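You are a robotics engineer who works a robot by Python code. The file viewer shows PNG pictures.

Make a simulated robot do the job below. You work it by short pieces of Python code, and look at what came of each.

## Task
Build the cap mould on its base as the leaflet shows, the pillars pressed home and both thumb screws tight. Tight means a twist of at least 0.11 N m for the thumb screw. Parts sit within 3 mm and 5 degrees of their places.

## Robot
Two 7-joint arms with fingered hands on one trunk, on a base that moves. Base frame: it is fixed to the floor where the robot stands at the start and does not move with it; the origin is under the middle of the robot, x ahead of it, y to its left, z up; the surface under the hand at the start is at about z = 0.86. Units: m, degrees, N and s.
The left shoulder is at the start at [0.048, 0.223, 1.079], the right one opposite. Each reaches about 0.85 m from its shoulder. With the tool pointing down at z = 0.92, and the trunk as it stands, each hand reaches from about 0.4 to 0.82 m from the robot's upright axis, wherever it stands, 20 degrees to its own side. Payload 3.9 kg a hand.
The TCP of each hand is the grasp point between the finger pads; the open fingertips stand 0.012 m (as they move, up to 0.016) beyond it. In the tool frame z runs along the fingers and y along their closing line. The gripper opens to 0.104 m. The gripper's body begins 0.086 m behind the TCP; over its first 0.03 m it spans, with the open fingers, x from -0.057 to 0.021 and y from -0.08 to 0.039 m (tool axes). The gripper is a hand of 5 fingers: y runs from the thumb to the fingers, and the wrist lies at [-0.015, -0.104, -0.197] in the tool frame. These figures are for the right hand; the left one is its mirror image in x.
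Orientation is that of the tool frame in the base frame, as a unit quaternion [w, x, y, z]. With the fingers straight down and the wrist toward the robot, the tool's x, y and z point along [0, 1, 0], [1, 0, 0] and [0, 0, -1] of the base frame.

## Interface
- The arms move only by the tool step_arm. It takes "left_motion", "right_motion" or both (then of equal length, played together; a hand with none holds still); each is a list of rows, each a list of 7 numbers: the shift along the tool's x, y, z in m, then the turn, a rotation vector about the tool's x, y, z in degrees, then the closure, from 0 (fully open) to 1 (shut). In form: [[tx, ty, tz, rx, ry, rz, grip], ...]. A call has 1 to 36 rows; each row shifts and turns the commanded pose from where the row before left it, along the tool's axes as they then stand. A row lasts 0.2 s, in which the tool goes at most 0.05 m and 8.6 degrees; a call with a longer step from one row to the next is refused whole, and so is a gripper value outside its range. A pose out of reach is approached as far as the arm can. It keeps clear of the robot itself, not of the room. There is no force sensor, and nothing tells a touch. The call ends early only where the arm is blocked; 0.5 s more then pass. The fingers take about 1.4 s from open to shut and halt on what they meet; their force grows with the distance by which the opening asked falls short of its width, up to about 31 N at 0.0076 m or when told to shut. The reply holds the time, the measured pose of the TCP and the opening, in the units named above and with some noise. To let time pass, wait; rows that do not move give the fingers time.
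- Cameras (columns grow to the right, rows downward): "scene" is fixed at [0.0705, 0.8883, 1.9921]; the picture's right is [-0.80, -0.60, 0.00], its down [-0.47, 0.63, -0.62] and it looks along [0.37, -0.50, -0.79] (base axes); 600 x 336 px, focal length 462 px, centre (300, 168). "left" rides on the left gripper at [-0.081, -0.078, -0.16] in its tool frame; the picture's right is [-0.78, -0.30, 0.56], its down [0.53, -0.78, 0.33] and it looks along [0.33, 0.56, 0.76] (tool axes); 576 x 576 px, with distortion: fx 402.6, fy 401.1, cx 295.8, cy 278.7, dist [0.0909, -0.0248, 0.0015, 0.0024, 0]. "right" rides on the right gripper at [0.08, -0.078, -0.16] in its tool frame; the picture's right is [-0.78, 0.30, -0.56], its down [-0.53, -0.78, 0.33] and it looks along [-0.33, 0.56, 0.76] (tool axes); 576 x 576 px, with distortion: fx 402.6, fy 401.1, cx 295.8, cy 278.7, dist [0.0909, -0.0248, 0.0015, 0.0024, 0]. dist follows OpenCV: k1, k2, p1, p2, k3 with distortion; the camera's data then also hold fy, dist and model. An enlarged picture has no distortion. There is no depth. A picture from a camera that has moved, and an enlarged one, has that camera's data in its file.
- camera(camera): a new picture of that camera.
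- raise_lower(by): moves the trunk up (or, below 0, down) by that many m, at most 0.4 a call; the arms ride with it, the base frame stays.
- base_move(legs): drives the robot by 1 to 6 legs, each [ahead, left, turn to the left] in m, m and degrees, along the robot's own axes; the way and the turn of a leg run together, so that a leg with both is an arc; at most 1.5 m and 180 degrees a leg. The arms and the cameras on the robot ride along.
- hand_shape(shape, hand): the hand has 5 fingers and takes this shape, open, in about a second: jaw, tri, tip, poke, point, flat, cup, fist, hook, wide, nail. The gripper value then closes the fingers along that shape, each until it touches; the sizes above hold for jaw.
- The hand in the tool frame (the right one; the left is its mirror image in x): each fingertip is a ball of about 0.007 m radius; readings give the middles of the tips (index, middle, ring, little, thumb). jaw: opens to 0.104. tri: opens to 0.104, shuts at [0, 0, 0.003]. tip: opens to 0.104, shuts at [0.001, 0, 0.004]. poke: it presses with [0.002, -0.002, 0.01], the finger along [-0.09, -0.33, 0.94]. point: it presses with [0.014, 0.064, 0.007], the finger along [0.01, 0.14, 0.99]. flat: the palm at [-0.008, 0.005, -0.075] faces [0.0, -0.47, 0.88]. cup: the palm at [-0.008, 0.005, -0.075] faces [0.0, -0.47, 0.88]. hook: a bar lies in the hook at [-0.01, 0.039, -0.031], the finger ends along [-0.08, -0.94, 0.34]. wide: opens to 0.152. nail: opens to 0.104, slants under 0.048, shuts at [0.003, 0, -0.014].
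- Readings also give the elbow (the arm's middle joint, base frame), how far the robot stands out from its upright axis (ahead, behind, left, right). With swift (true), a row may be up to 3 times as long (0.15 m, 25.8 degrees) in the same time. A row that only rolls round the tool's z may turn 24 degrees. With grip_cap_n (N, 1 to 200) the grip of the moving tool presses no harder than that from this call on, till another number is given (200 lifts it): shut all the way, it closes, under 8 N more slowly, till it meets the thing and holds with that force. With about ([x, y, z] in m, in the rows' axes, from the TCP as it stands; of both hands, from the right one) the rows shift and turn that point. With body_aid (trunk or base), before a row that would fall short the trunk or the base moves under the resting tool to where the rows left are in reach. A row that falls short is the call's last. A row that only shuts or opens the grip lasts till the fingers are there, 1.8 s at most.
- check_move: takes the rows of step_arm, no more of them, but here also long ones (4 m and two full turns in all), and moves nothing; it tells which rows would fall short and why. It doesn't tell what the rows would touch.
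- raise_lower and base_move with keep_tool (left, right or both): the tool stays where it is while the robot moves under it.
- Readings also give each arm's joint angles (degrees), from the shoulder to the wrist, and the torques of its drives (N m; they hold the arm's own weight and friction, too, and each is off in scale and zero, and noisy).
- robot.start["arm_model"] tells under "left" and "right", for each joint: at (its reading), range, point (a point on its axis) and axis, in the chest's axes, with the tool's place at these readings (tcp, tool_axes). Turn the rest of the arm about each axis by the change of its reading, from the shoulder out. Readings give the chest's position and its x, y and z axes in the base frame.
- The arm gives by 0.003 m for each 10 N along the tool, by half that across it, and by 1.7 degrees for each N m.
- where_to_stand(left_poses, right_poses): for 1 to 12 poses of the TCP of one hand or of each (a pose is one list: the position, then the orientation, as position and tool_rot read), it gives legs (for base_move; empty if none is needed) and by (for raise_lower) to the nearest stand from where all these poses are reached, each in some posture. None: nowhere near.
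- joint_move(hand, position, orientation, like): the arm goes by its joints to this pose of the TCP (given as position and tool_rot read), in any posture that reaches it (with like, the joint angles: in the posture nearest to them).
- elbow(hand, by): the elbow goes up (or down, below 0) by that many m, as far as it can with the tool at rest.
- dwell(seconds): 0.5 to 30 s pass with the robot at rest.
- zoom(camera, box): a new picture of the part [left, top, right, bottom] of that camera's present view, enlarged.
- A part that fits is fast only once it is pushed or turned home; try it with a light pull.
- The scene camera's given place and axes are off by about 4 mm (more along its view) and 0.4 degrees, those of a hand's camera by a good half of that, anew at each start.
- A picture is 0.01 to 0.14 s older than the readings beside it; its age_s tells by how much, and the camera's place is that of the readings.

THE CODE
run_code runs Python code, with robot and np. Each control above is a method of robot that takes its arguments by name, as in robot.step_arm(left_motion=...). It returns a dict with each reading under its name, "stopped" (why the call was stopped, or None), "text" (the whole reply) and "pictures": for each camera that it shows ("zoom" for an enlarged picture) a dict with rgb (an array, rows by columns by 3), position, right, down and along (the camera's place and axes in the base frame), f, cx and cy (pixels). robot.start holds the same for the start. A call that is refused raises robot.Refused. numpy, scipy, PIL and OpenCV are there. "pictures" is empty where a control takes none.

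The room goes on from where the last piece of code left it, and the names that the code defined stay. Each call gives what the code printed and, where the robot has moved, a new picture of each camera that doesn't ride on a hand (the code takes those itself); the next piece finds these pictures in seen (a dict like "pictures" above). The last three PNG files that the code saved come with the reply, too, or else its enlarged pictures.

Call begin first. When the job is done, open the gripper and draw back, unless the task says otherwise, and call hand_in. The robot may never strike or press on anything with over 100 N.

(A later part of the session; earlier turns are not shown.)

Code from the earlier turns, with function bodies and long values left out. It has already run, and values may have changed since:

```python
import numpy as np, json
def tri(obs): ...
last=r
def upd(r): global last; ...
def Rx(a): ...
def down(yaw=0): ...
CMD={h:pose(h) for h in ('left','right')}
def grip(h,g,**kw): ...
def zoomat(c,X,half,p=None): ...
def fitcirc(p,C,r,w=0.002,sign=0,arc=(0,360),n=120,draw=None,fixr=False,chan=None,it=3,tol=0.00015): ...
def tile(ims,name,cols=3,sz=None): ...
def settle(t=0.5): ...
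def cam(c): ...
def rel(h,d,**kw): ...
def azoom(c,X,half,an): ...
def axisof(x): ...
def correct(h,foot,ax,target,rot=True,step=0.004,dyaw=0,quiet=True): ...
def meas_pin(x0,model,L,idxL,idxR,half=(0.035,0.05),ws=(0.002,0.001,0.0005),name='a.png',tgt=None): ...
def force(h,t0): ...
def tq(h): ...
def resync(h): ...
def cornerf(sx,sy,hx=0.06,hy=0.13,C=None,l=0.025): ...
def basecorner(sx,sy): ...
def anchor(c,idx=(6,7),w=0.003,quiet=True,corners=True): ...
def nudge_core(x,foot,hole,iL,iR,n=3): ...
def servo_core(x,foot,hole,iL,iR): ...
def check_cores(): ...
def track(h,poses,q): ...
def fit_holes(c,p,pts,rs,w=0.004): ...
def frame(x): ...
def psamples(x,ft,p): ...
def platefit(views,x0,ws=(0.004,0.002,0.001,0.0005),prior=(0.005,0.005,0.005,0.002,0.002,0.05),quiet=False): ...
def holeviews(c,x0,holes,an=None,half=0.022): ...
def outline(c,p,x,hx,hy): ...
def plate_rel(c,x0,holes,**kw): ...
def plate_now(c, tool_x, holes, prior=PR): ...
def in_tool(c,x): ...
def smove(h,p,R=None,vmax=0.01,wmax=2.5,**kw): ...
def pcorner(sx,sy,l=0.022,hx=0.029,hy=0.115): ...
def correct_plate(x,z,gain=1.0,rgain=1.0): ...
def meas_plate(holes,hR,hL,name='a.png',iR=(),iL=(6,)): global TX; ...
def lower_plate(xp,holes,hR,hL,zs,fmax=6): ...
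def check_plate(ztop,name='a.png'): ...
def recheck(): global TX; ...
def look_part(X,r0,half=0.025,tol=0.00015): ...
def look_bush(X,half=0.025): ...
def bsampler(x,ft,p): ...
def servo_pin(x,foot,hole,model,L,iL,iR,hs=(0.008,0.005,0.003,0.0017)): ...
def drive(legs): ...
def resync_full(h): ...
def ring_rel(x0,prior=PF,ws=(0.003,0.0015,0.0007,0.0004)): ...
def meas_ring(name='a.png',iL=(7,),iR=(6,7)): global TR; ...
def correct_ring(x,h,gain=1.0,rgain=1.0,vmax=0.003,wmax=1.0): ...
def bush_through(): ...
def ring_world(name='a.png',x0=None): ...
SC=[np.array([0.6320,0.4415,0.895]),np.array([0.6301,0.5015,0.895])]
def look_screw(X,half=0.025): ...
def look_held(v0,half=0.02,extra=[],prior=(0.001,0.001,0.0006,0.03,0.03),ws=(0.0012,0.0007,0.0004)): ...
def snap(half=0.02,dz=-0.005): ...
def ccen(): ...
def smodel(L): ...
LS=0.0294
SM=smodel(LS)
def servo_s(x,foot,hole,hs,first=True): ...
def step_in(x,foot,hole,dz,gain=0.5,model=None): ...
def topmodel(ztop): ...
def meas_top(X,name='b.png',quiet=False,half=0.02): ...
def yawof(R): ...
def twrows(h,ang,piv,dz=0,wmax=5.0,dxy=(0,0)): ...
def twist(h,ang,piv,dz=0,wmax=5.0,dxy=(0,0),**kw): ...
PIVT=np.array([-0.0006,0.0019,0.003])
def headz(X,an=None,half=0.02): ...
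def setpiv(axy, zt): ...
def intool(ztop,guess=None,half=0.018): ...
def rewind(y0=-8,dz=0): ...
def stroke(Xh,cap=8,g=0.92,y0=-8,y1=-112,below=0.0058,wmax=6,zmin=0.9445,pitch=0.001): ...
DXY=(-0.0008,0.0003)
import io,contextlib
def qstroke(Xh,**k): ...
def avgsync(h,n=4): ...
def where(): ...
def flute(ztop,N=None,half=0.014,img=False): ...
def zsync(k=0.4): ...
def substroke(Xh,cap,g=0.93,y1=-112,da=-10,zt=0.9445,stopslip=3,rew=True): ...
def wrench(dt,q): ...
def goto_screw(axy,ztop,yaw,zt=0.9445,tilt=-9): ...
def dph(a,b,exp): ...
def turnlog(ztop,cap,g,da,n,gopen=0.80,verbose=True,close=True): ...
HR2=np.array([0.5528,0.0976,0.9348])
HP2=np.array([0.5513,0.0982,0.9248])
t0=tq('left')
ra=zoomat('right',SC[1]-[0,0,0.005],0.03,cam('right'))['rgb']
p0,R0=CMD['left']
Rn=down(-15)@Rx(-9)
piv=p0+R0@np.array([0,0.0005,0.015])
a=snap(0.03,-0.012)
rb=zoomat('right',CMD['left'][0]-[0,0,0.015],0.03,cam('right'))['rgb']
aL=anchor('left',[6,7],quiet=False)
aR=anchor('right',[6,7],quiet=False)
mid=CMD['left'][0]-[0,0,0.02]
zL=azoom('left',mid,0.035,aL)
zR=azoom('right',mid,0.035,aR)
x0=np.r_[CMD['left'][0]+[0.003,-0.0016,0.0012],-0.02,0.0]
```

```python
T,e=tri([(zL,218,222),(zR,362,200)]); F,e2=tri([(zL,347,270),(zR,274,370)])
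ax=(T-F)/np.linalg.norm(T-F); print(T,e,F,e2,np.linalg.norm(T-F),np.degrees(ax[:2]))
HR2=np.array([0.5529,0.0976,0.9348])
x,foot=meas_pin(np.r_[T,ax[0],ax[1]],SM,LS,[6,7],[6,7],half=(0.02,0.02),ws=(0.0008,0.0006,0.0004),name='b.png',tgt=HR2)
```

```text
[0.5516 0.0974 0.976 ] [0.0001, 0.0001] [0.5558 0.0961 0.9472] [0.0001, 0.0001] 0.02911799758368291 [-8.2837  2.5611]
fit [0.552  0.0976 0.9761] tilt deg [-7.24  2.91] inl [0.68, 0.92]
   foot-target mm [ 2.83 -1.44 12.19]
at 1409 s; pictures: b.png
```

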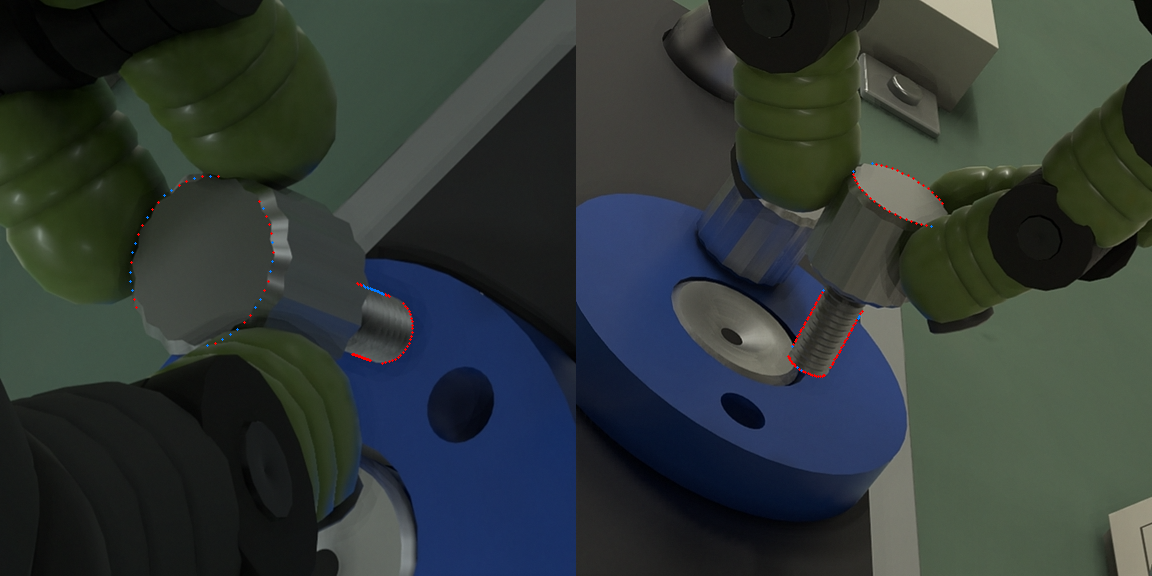

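```python
x,foot=servo_s(x,foot,HR2,(0.008,0.005,0.0028)); print(last['left_finger_gap'],CMD['left'][0],last['left_fingertips'])
```

```text
fit [0.5529 0.0974 0.9727] tilt deg [-0.36  0.9 ] inl [0.64, 0.96]
   foot-target mm [ 0.15 -0.64  8.54]
fit [0.5531 0.0974 0.97  ] tilt deg [1.96 0.9 ] inl [0.49, 0.59]
   foot-target mm [-0.78 -0.63  5.77]
fit [0.554  0.0985 0.966 ] tilt deg [ 1.81 -1.7 ] inl [0.66, 0.86]
   foot-target mm [0.17 1.78 1.88]
0.009 [0.5513 0.1002 0.9679] [[-0.0088, 0.012, 0.0045], [0.0084, 0.0107, 0.0038], [0.0246, -0.0058, -0.0606], [0.0368, -0.0073, -0.0655], [-0.0002, -0.0124, 0.0032]]
at 1413 s; pictures: scene, b.png
```

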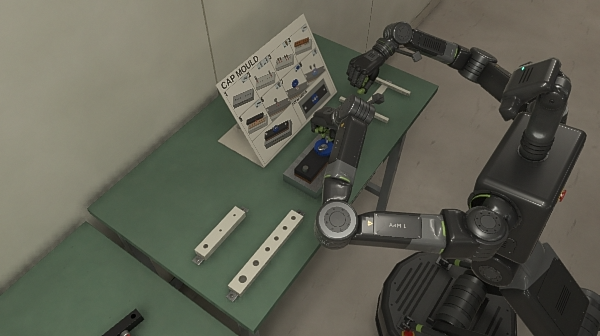

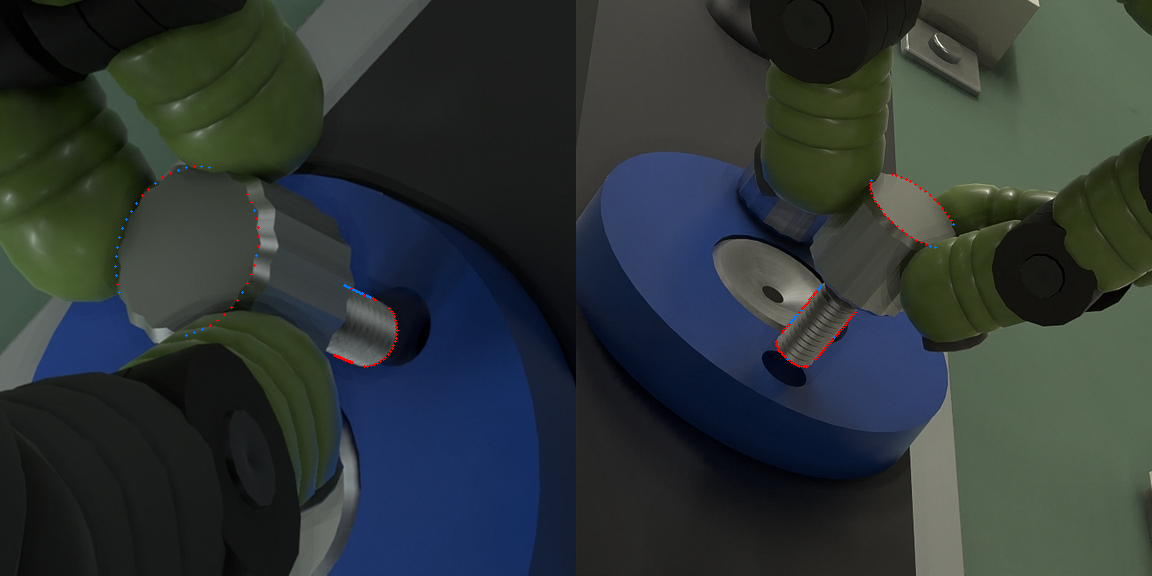

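```python
tgt=HR2+[0,0,0.002]; tgt[:2]=foot[:2]+(HR2-foot)[:2]*0.85
correct('left',foot,axisof(x),tgt,rot=True)
x,foot=meas_pin(np.r_[tgt+[0,0,LS],0,0],SM,LS,[6,7],[6,7],half=(0.02,0.02),ws=(0.0012,0.0008,0.0005,0.0004),name='b.png',tgt=HR2); t0=tq('left'); print(last['left_finger_gap'])
```

```text
fit [0.5524 0.0973 0.9659] tilt deg [-0.41 -0.27] inl [0.77, 0.91]
   foot-target mm [-0.32 -0.14  1.7 ]
0.0096
at 1415 s; pictures: scene, b.png
```

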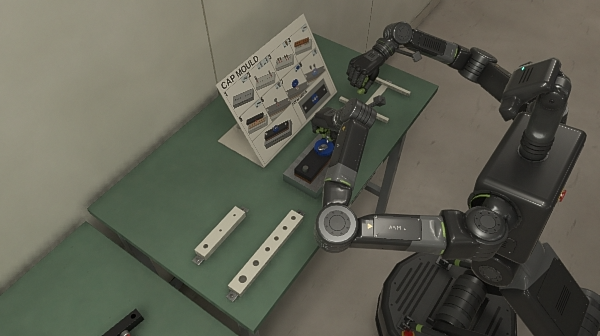

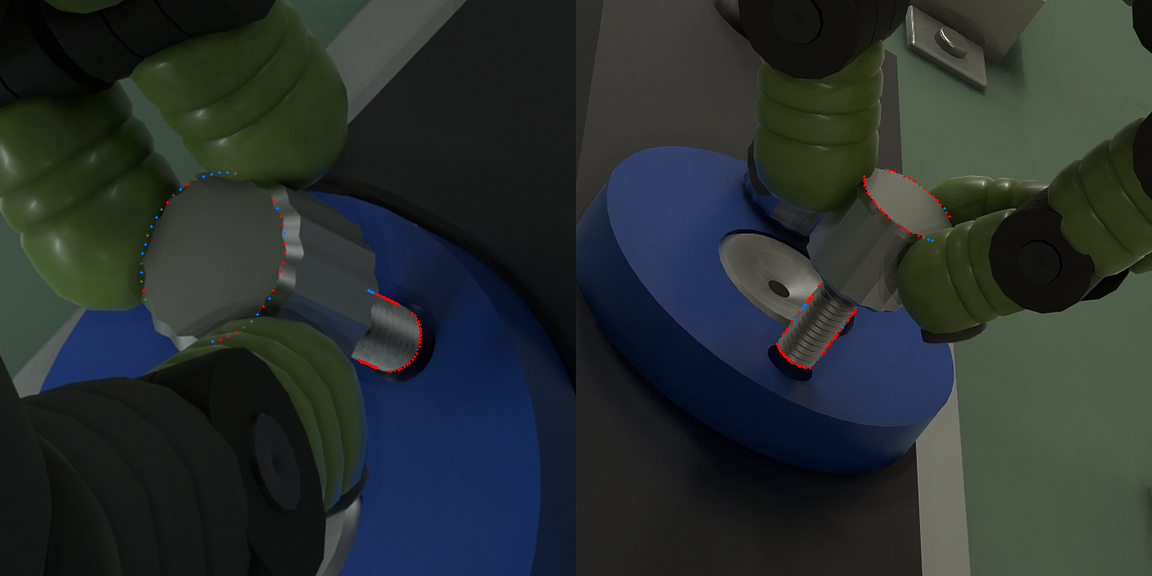

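```python
x,foot=step_in(x,foot,HR2,0.0012,0.4)
if np.linalg.norm((foot-HR2)[:2])<0.00055: x,foot=step_in(x,foot,HR2,0.002,0.3)
```

```text
fit [0.5529 0.0979 0.9647] tilt deg [-0.42 -0.24] inl [0.64, 0.84]
   foot-target mm [0.18 0.47 0.49]
   F [ 0.3 -1.2 -0.3] cmd [0.5503 0.0997 0.9667] gap 0.0097
fit [0.5527 0.0972 0.9634] tilt deg [-0.17  0.79] inl [0.5, 0.75]
   foot-target mm [-0.08 -0.76 -0.84]
   F [-0.3 -1.   0.4] cmd [0.5502 0.0996 0.9647] gap 0.0094
at 1417 s; pictures: scene, b.png
```

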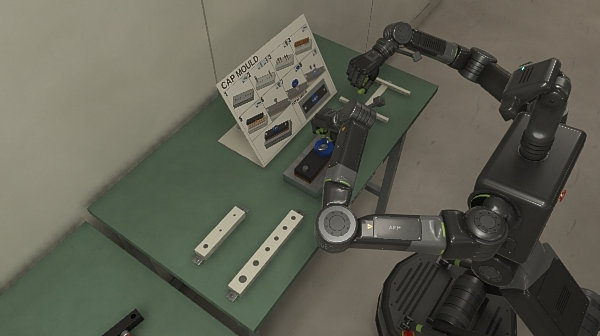

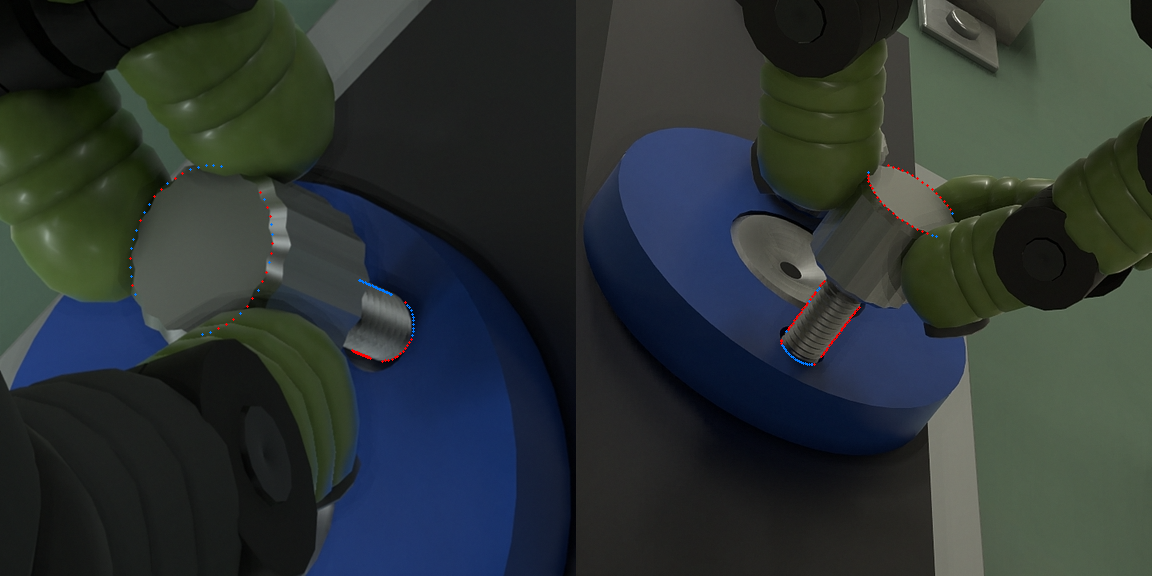

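```python
X=x[:3].copy()
for i in range(2):
    rel('left',[0,0.0002,-0.0022],step=0.001,quiet=True); settle(); F=force('left',t0)
    xx,ims=meas_top(X-[0,0,0.0022]); X=xx[:3]; print('  foot z',X[2]-LS,'F',F.round(1),CMD['left'][0],last['left_finger_gap'])
    if F[2]>2.5: break
if F[2]<2.5:
    d=np.r_[(HP2-X)[:2],-0.0015]; print(d); rel('left',d,step=0.0007,quiet=True); settle(); F=force('left',t0)
    xx,ims=meas_top(X+d); X=xx[:3]; print('  foot z',X[2]-LS,'F',F.round(1),CMD['left'][0],last['left_finger_gap'])
```

```text
fit [0.5529 0.0978 0.9606] tilt deg [-1.3  -0.03] inl [0.54, 0.95]
  foot z 0.9311687466732674 F [ 0.8 -1.3 -0.3] [0.5502 0.0998 0.9625] 0.0085
fit [0.5524 0.0981 0.9584] tilt deg [-0.72  0.7 ] inl [0.44, 0.96]
  foot z 0.9289647811693502 F [ 0.6 -0.9 -0.2] [0.5502 0.1    0.9603] 0.0099
[-0.0011  0.0001 -0.0015]
fit [0.5521 0.0983 0.9571] tilt deg [0.21 0.41] inl [0.46, 0.92]
  foot z 0.9276814655763932 F [ 0.6 -0.9  0.4] [0.5491 0.1001 0.9588] 0.0087
at 1422 s; pictures: scene, b.png
```

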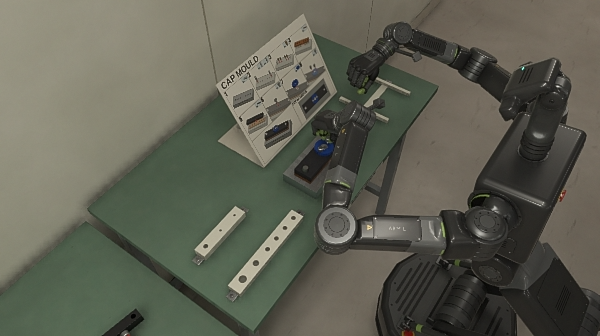

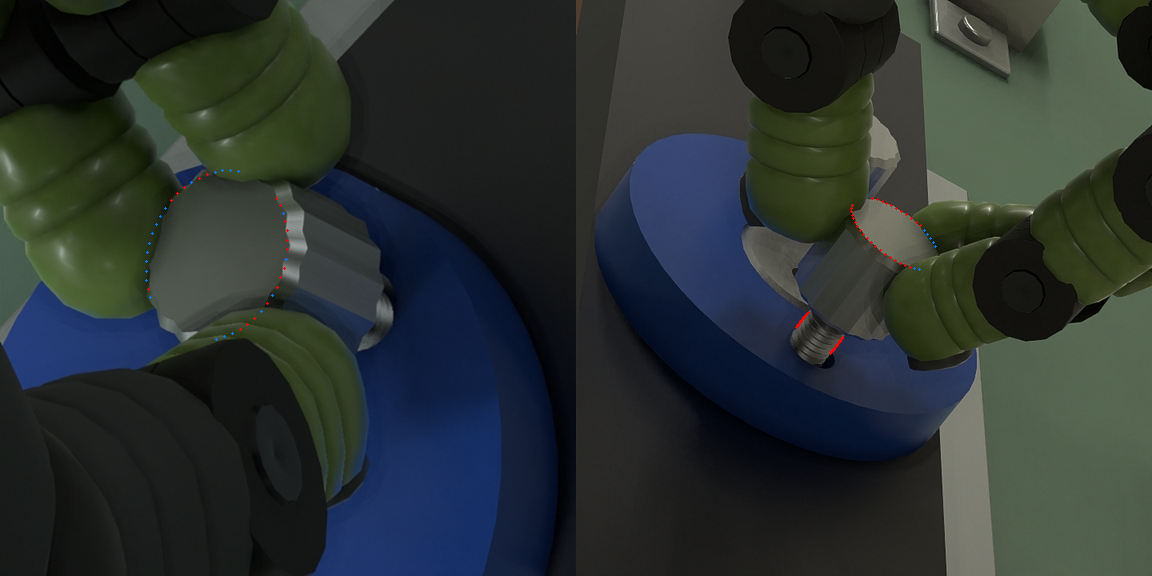

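```python
for i in range(5):
    d=np.r_[(HP2-X)[:2]*(0.9 if i<2 else 0.4),-0.0008 if i==0 else -0.0013]; rel('left',d,step=0.0007,quiet=True); settle(); F=force('left',t0)
    xx,ims=meas_top(X+d); X=xx[:3]; print('  foot z',X[2]-LS,'F',F.round(1),CMD['left'][0],last['left_finger_gap'])
    if F[2]>2.5 or X[2]<0.9526: break
```

```text
fit [0.5504 0.0981 0.9561] tilt deg [-0.93  0.6 ] inl [0.49, 0.95]
  foot z 0.9267475455742039 F [ 1.5 -1.9  0.6] [0.5484 0.1    0.958 ] 0.0087
fit [0.5511 0.0988 0.9549] tilt deg [-0.25  1.17] inl [0.51, 0.95]
  foot z 0.925538525796051 F [ 0.2 -0.9 -0.1] [0.5492 0.1001 0.9567] 0.0087
fit [0.5516 0.0988 0.9523] tilt deg [0.73 0.63] inl [0.49, 0.92]
  foot z 0.9228522404529489 F [ 0.7 -1.1  0.4] [0.5493 0.0999 0.9554] 0.0087
at 1427 s; pictures: scene, b.png
```

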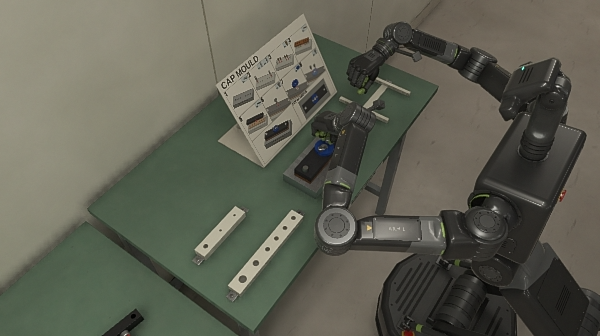

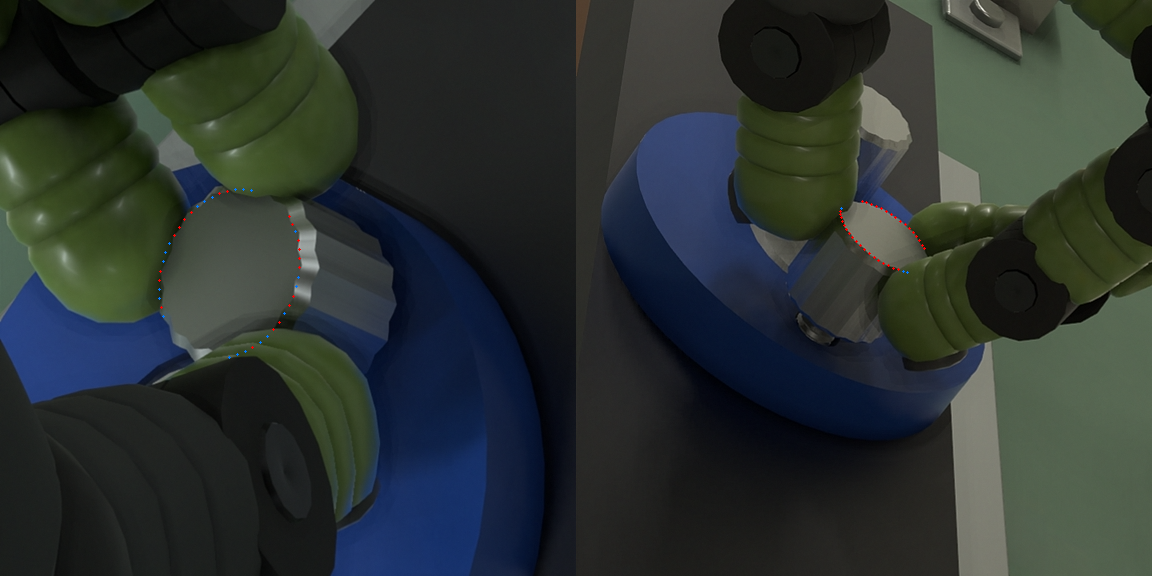

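```python
rel('left',[0,0,-0.002],step=0.001,quiet=True); settle(); print(force('left',t0)); Xh2,im0=headz(X); print(Xh2)
piv=CMD['left'][0]+CMD['left'][1]@PIVT; print(piv,yawof(CMD['left'][1]),(CMD['left'][1].T@[0,0,-1]).round(3))
twist('left',-55,piv,dz=-0.0005,wmax=4,dxy=np.array(DXY)/2); settle(); ccen(); a=snap(0.03)
grip('left',0.83); settle(); b=snap(0.03)
piv=CMD['left'][0]+CMD['left'][1]@PIVT
twist('left',-8-yawof(CMD['left'][1]),piv,wmax=6,dxy=-np.array(DXY)/2); settle(); print(zsync(0.5))
Xh2,im=headz(Xh2); print(Xh2); t,R=where(); print(t-CMD['left'][0],t+R@PIVT)
tile([a,b,im],'a.png',sz=600)
```

```text
[ 0.4654 -0.331   3.1118]
[0.5516 0.0988 0.9522]
[0.5511 0.0988 0.9506] -15.049221181232323 [ 0.004 -0.061  0.998]
tips circle [-0.64  2.31] 13.11
grip 0.83 gap 0.0177 [[-0.0094, 0.0159, 0.0045], [0.009, 0.0162, 0.0047], [0.0249, -0.0075, -0.0578], [0.0369, -0.0087, -0.0637], [0.0, -0.0154, 0.003]]
[-0.001  -0.0003 -0.0001]
[0.5516 0.0988 0.9522]
[ 0.0001 -0.0001  0.0003] [0.5507 0.0985 0.9503]
at 1439 s; pictures: scene, a.png
```

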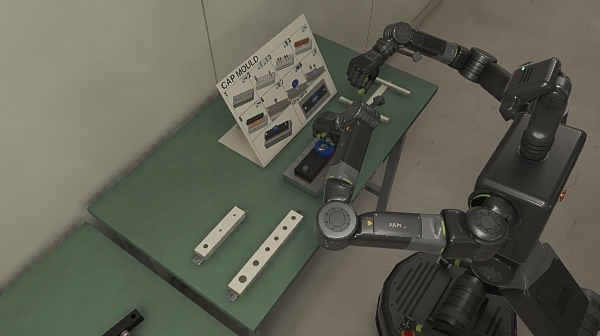

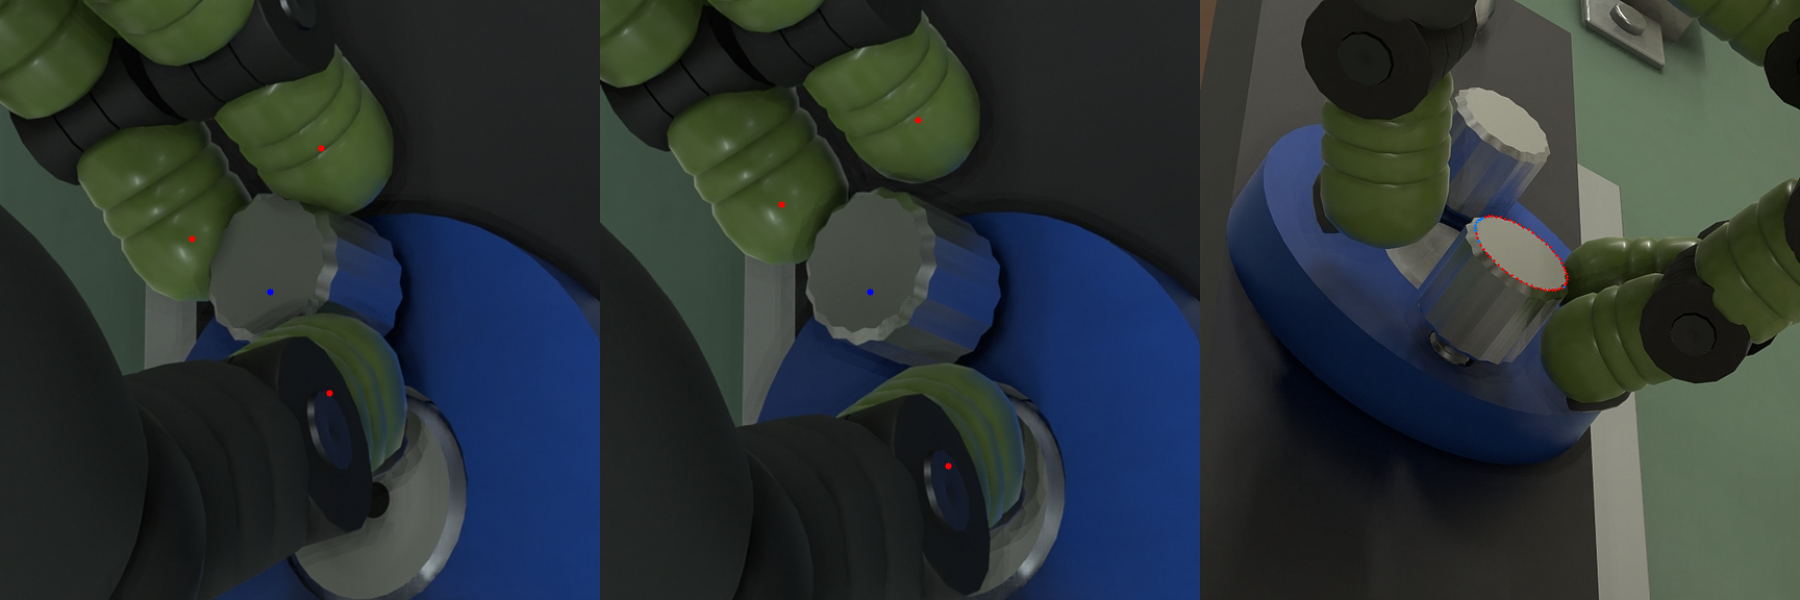

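```python
off,im=intool(Xh2[2]); rel('left',np.r_[off*0.6,-0.003],step=0.001,quiet=True); settle(); t0=tq('left')
for i in range(7):
    rel('left',[0,0,-0.001],step=0.001,quiet=True); settle(); F=force('left',t0); t,R=where()
    print((CMD['left'][0]+CMD['left'][1]@PIVT)[2].round(4),(t+R@PIVT)[2].round(4),F.round(1))
    if F[2]>2.5: break
zp=(CMD['left'][0]+CMD['left'][1]@PIVT)[2]
im=azoom('right',Xh2-[0,0,0.008],0.02,anchor('right',[6,7]))['rgb']
rel('left',[0,0,0.9465-zp],step=0.001,quiet=True); settle(); tile([im],'a.png',sz=700)
```

```text
axis - grip centre, world mm [ 1.01 -0.19]
0.946 0.9457 [ 1.1 -1.7 -0.8]
0.945 0.9451 [ 0.8 -1.3  2.5]
at 1444 s; pictures: scene, a.png
```

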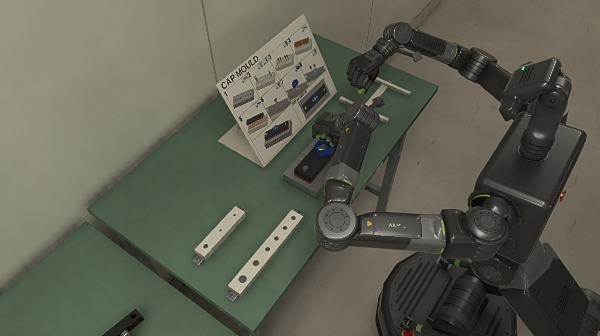

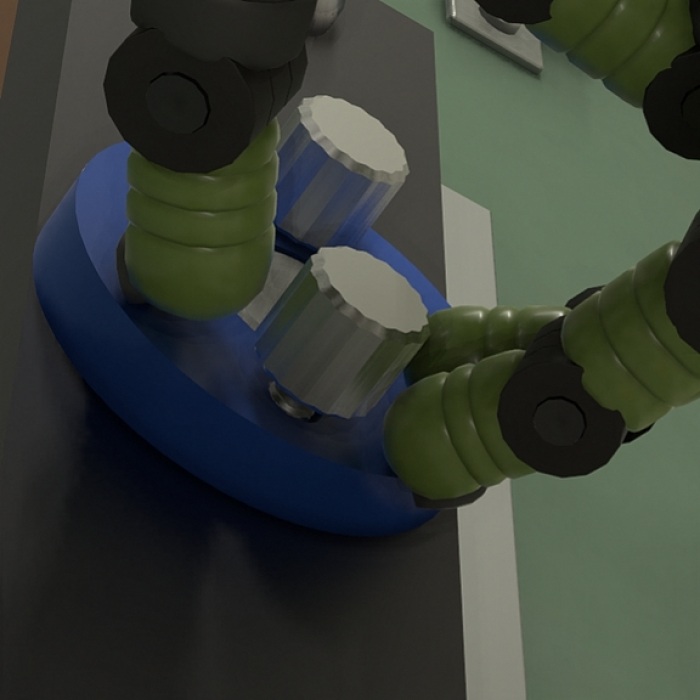

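```python
def stroke2(Xh,cap=9,g=0.92,y0=-8,y1=-110,below=0.005,wmax=6,zmin=0.9464,gopen=0.83):
    zt=max(Xh[2]-below,zmin); piv=CMD['left'][0]+CMD['left'][1]@PIVT
    off,ima=intool(Xh[2])
    if np.linalg.norm(off)>0.0007 or abs(zt-piv[2])>0.0006:
        o=off*0.7; o*=min(1,0.0015/np.linalg.norm(o))
        rel('left',np.r_[o,zt-piv[2]],step=0.001,quiet=True); settle()
    t0=tq('left'); grip('left',g,grip_cap_n=cap); settle(); print(' F',force('left',t0).round(1)); ccen(); im0=snap(0.018,-0.003)
    piv=CMD['left'][0]+CMD['left'][1]@PIVT; a=y1-yawof(CMD['left'][1]); dz=0.00085*a/360
    twist('left',a,piv,dz=dz,wmax=wmax,dxy=DXY); settle(); ccen(); im1=snap(0.018,-0.003); tg=tq('left')
    grip('left',gopen); settle(); off,im2=intool(Xh[2]+dz); print(' Fend',(-force('left',tg)).round(1)); zsync(0.2)
    piv=CMD['left'][0]+CMD['left'][1]@PIVT
    twist('left',y0-yawof(CMD['left'][1]),piv,wmax=7,dxy=-np.array(DXY)); settle(); zsync(0.3)
    if last['left_joint angles'][2]<-98:
        upd(robot.elbow(hand='left',by=-0.05)); settle(); zsync(0.5)
    Xh,im=headz(Xh+[0,0,dz]); print('HEAD',Xh,'J3',last['left_joint angles'][2])
    return Xh,[im0,im1,im]
def q2(Xh,**k):
    b=io.StringIO()
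    with contextlib.redirect_stdout(b): Xh,im=stroke2(Xh,**k)
    print(' | '.join(l.strip() for l in b.getvalue().splitlines() if not l.startswith('grip')).replace('axis - grip centre, world mm','off').replace('tips circle','tc'))
    return Xh,im
Xh2,ims=q2(Xh2); tile(ims,'a.png',sz=600)
```

```text
off [ 0.77 -0.11] | F [-2.4 -0.1 -1.9] | tc [0.48 0.91] 13.12 | tc [-0.43  2.45] 13.1 | off [-0.16 -1.54] | Fend [ 2.1 -2.3 -1.9] | HEAD [0.5516 0.0988 0.9519] J3 -80.6
at 1459 s; pictures: scene, a.png
```

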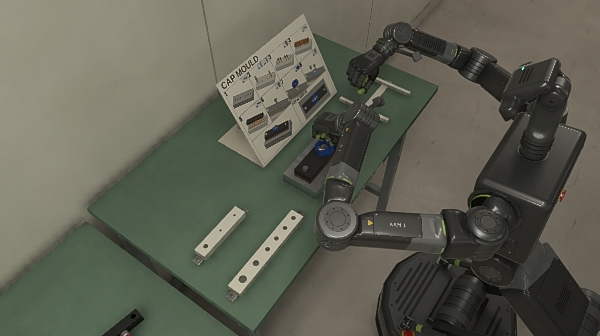

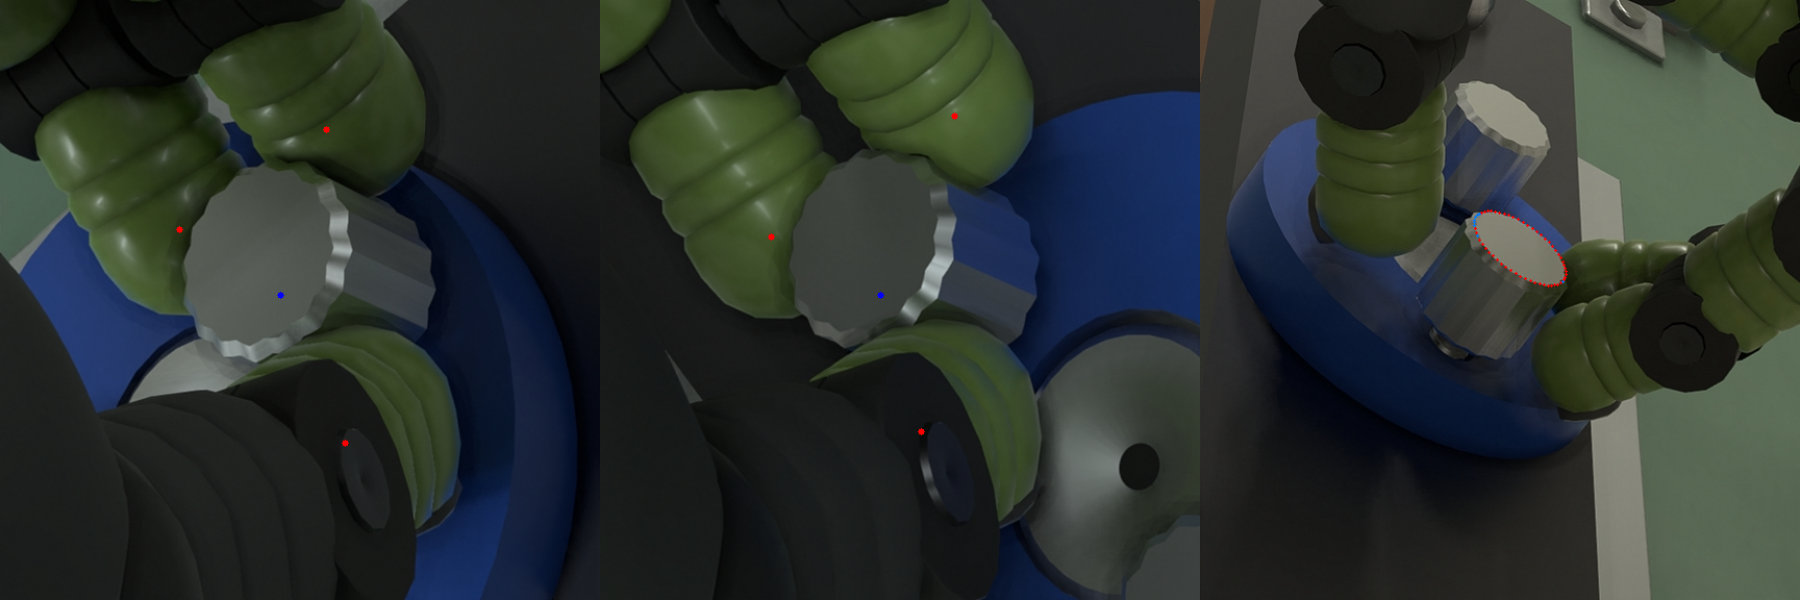

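```python
DXY=(-0.0008,-0.0005); ims=[]
for i in range(6):
    z0=Xh2[2]; Xh2,im=q2(Xh2); ims=(ims+im)[-6:]
    if z0-Xh2[2]<0.0001: break
tile(ims,'a.png',cols=3,sz=500)
```

```text
off [ 0.28 -0.84] | F [-2.5  0.9  0.4] | tc [-0.52  1.64] 13.14 | tc [-0.63  0.83] 13.93 | off [-0.86  0.35] | Fend [-0.9  0.5  0.3] | HEAD [0.5516 0.0988 0.9517] J3 -82.1
off [-0.39 -0.15] | F [-2.7  0.6 -0.9] | tc [0.19 0.94] 13.34 | tc [-0.41  1.31] 13.73 | off [-1.28  0.92] | Fend [-0.3  0.2  0.8] | HEAD [0.5515 0.0988 0.9515] J3 -83.8
off [-1.37  0.07] | F [-3.5  2.2 -0.2] | tc [0.04 1.32] 12.55 | tc [-0.06  0.55] 12.88 | off [-0.36  1.16] | Fend [-0.1  1.4  1.4] | HEAD [0.5516 0.0988 0.9513] J3 -86.3
off [0.29 1.02] | F [-1.9  0.8 -0.4] | tc [0.43 1.02] 13.34 | tc [-1.28  1.1 ] 13.32 | off [-0.4  0.5] | Fend [-0.8  2.8  0.6] | HEAD [0.5516 0.0988 0.9511] J3 -87.3
off [0.23 0.1 ] | F [-1.   0.4 -1.5] | tc [-0.72  1.74] 12.65 | tc [-0.53  1.42] 12.74 | off [-0.35  1.  ] | Fend [-0.1  2.  -0.8] | HEAD [0.5515 0.0988 0.9508] J3 -90.1
off [0.55 0.3 ] | F [-2.5  1.4  1.5] | tc [-0.48  1.49] 13.79 | tc [-1.79  1.09] 13.36 | off [0.06 0.6 ] | Fend [-0.8  2.1  0.9] | HEAD [0.5516 0.0988 0.9506] J3 -91.0
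at 1545 s; pictures: scene, a.png
```

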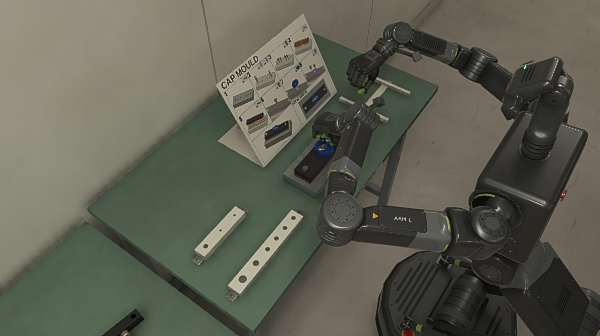

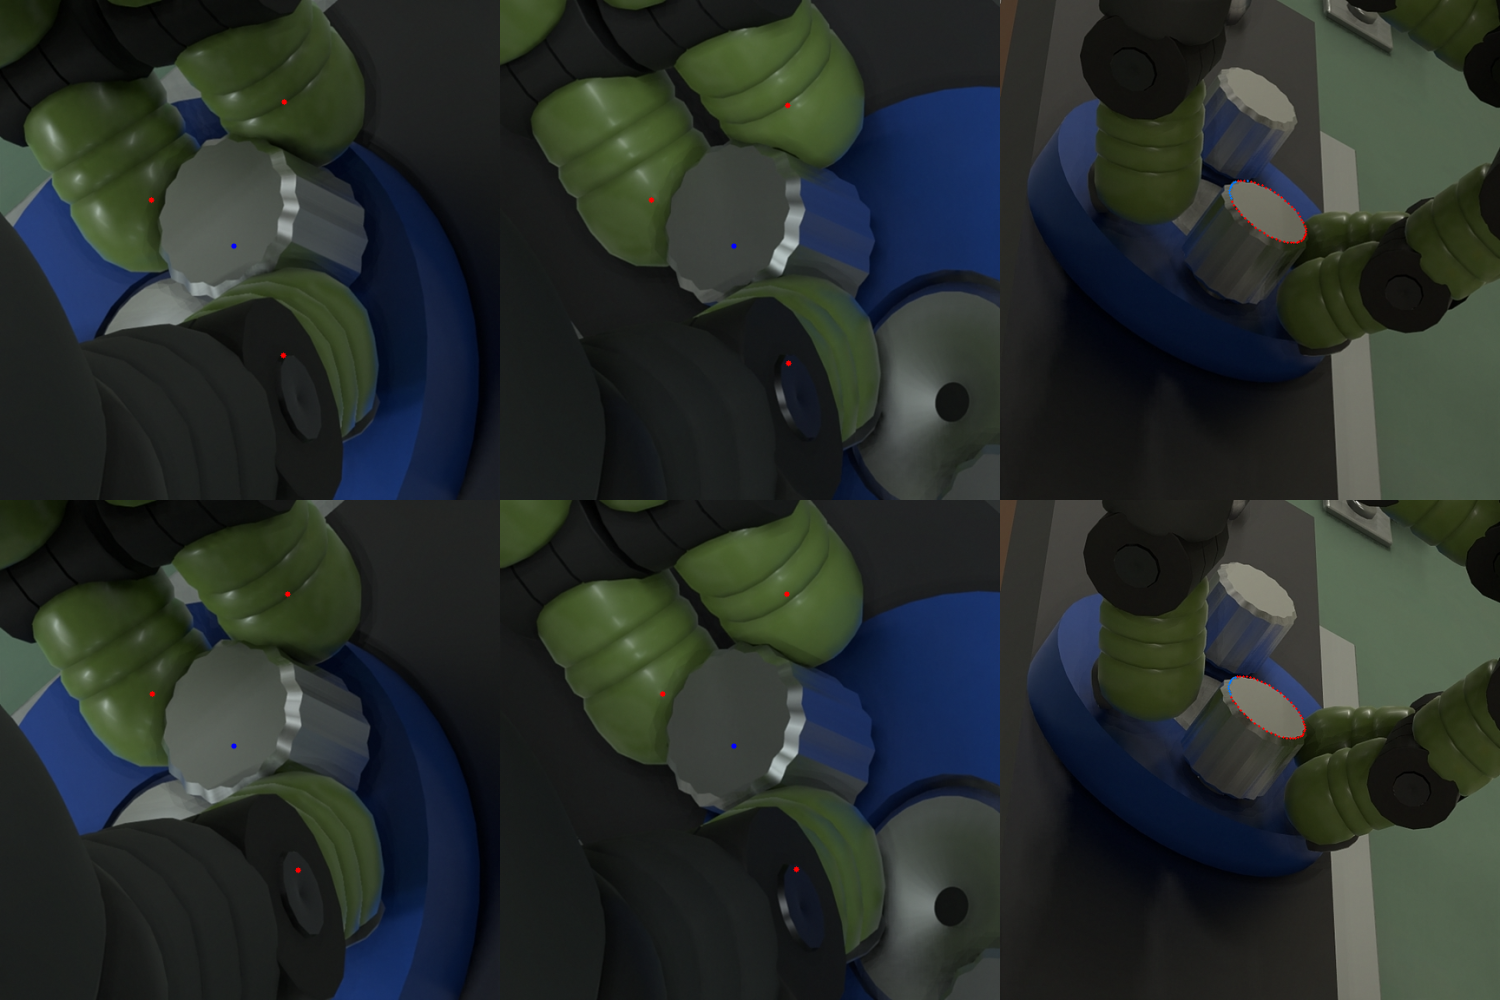

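```python
DXY=(-0.001,0.0); ims=[]
for i in range(7):
    z0=Xh2[2]; Xh2,im=q2(Xh2,zmin=0.9461); ims=(ims+im)[-6:]
    if z0-Xh2[2]<0.00008 or Xh2[2]<0.9491: break
tile(ims,'a.png',cols=3,sz=500)
```

```text
off [-0.03  0.2 ] | F [-2.4  1.  -1.3] | tc [-0.67  0.9 ] 13.42 | tc [-1.24  1.65] 13.36 | off [ 0.54 -0.31] | Fend [ 2.  -0.2 -0.6] | HEAD [0.5515 0.0988 0.9504] J3 -93.0
off [0.81 0.67] | F [ 0.8  0.1 -0.5] | tc [-0.62  1.17] 13.82 | tc [-0.97  1.02] 13.7 | off [ 0.95 -0.68] | Fend [ 1.7 -0.4  0.1] | HEAD [0.5515 0.0988 0.9501] J3 -96.3
off [1.36 0.12] | F [-1.1  1.3 -0.3] | tc [0.47 1.39] 14.02 | tc [0.59 1.74] 13.54 | off [ 0.73 -0.82] | Fend [ 1.  -0.3  0. ] | HEAD [0.5516 0.0988 0.9499] J3 -97.7
off [ 0.96 -0.38] | F [-3.1  0.5 -2.2] | tc [-0.52  0.85] 12.85 | tc [-0.81  1.54] 13.15 | off [-0.8  0. ] | Fend [-0.2 -0.1 -0.8] | HEAD [0.5515 0.0988 0.9496] J3 -87.5
off [0.12 0.01] | F [-4.3  1.2  1.4] | tc [-0.05  1.57] 13.07 | tc [-0.28  0.83] 13.47 | off [ 0.39 -1.2 ] | Fend [ 2.2 -1.9  0.8] | HEAD [0.5515 0.0988 0.9493] J3 -88.6
off [ 1.02 -0.7 ] | F [-0.1 -0.2 -0.4] | tc [0.17 1.48] 13.21 | tc [-0.83  1.26] 12.91 | off [ 0.05 -0.6 ] | Fend [ 0.7 -0.4 -0.8] | HEAD [0.5515 0.0988 0.9491] J3 -90.9
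at 1634 s; pictures: scene, a.png
```

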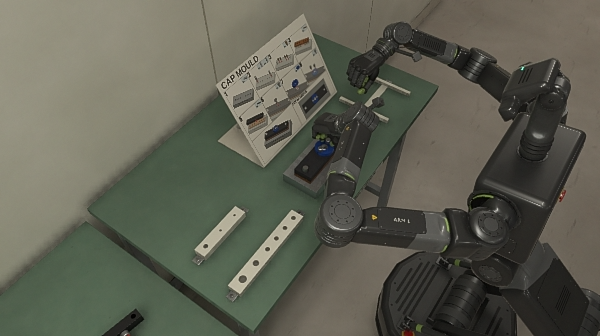

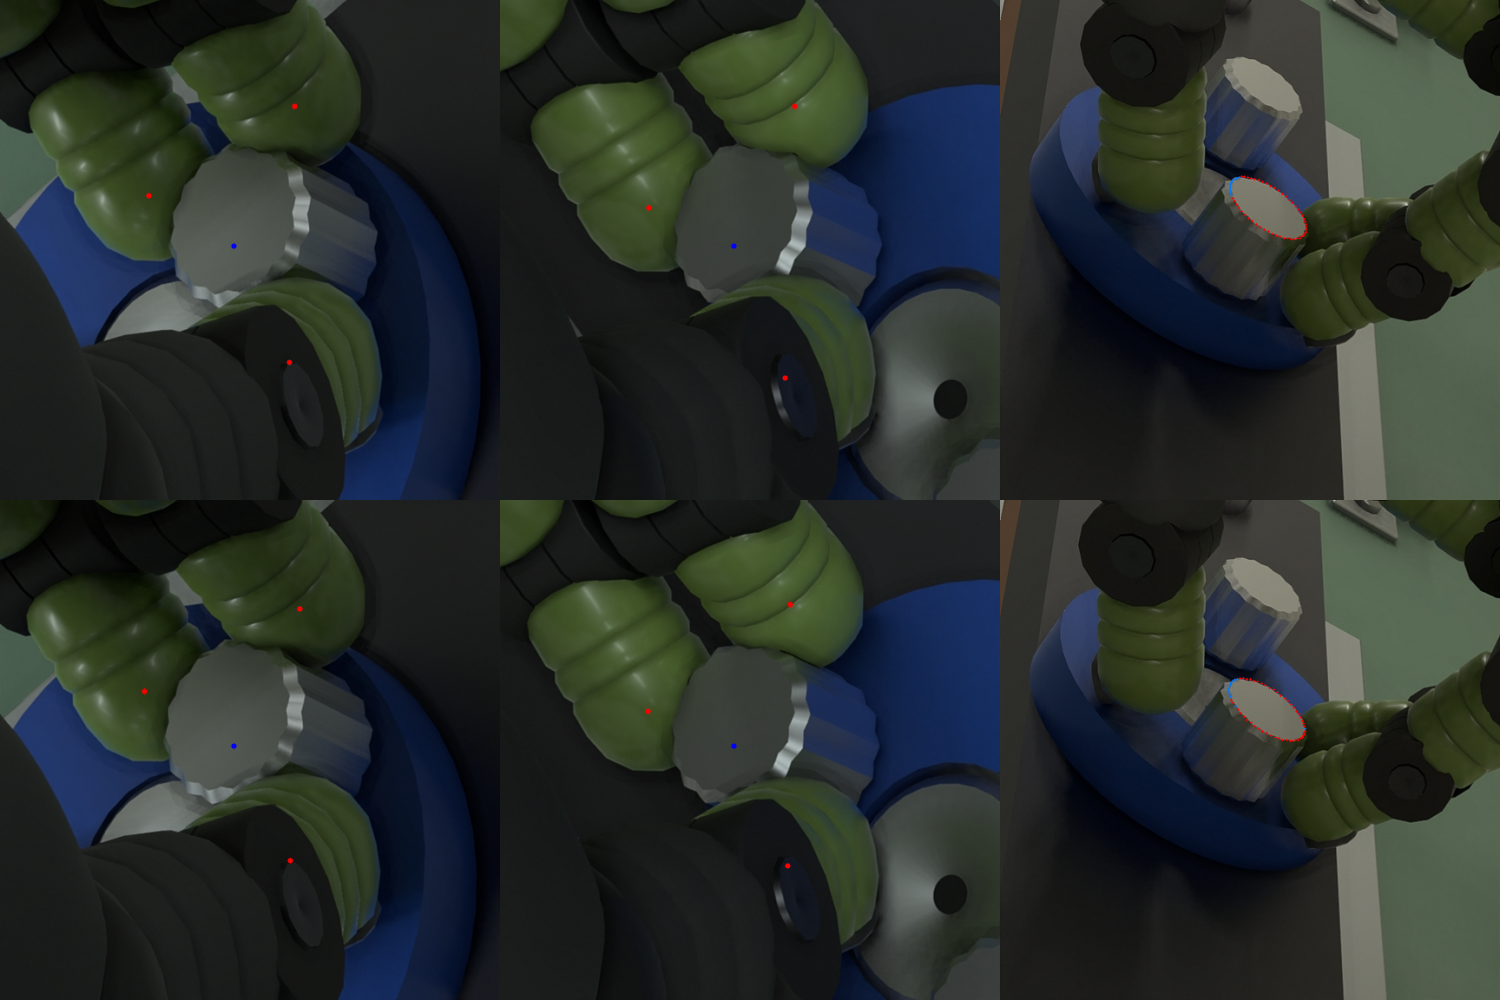

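```python
DXY=(-0.0008,-0.0003); ims=[]; f0=flute(Xh2[2],16); print(f0)
for i in range(4):
    z0=Xh2[2]; Xh2,im=q2(Xh2,zmin=0.9458,cap=12,g=0.93); ims=(ims+im)[-6:]
    f1=flute(Xh2[2],16); print('   flutes',f1,'change',[round((b[0]-a[0])%22.5,1) for a,b in zip(f0,f1)],'dz',round((Xh2[2]-z0)*1000,3)); f0=f1
    if z0-Xh2[2]<0.0001: break
tile(ims,'a.png',cols=3,sz=500)
```

```text
[(0.3, 0.14), (1.1, 0.17)]
off [ 0.81 -0.37] | F [-2.3  0.1  0.3] | tc [-0.07  0.97] 12.67 | tc [-0.6   1.25] 12.96 | off [-0.9  -0.45] | Fend [-1.7 -0.8  0. ] | HEAD [0.5516 0.0988 0.9488] J3 -91.8
   flutes [(2.1, 0.15), (2.6, 0.17)] change [1.8, 1.5] dz -0.227
off [-0.1  -0.69] | F [-3.   0.9 -1.1] | tc [-1.68  0.84] 13.26 | tc [-1.48  1.9 ] 12.49 | off [-1.39 -0.83] | Fend [-0.6 -1.4 -0.9] | HEAD [0.5515 0.0988 0.9486] J3 -94.9
   flutes [(21.2, 0.13), (22.3, 0.16)] change [19.1, 19.7] dz -0.257
off [-1.09 -1.1 ] | F [-1.5 -0.9 -1.9] | tc [-0.75  0.88] 13.25 | tc [-2.04  1.08] 13.5 | off [-1.51 -0.64] | Fend [-0.6 -1.5  1. ] | HEAD [0.5515 0.0988 0.9485] J3 -96.5
   flutes [(14.0, 0.16), (14.3, 0.16)] change [15.3, 14.5] dz -0.085
at 1679 s; pictures: scene, a.png
```

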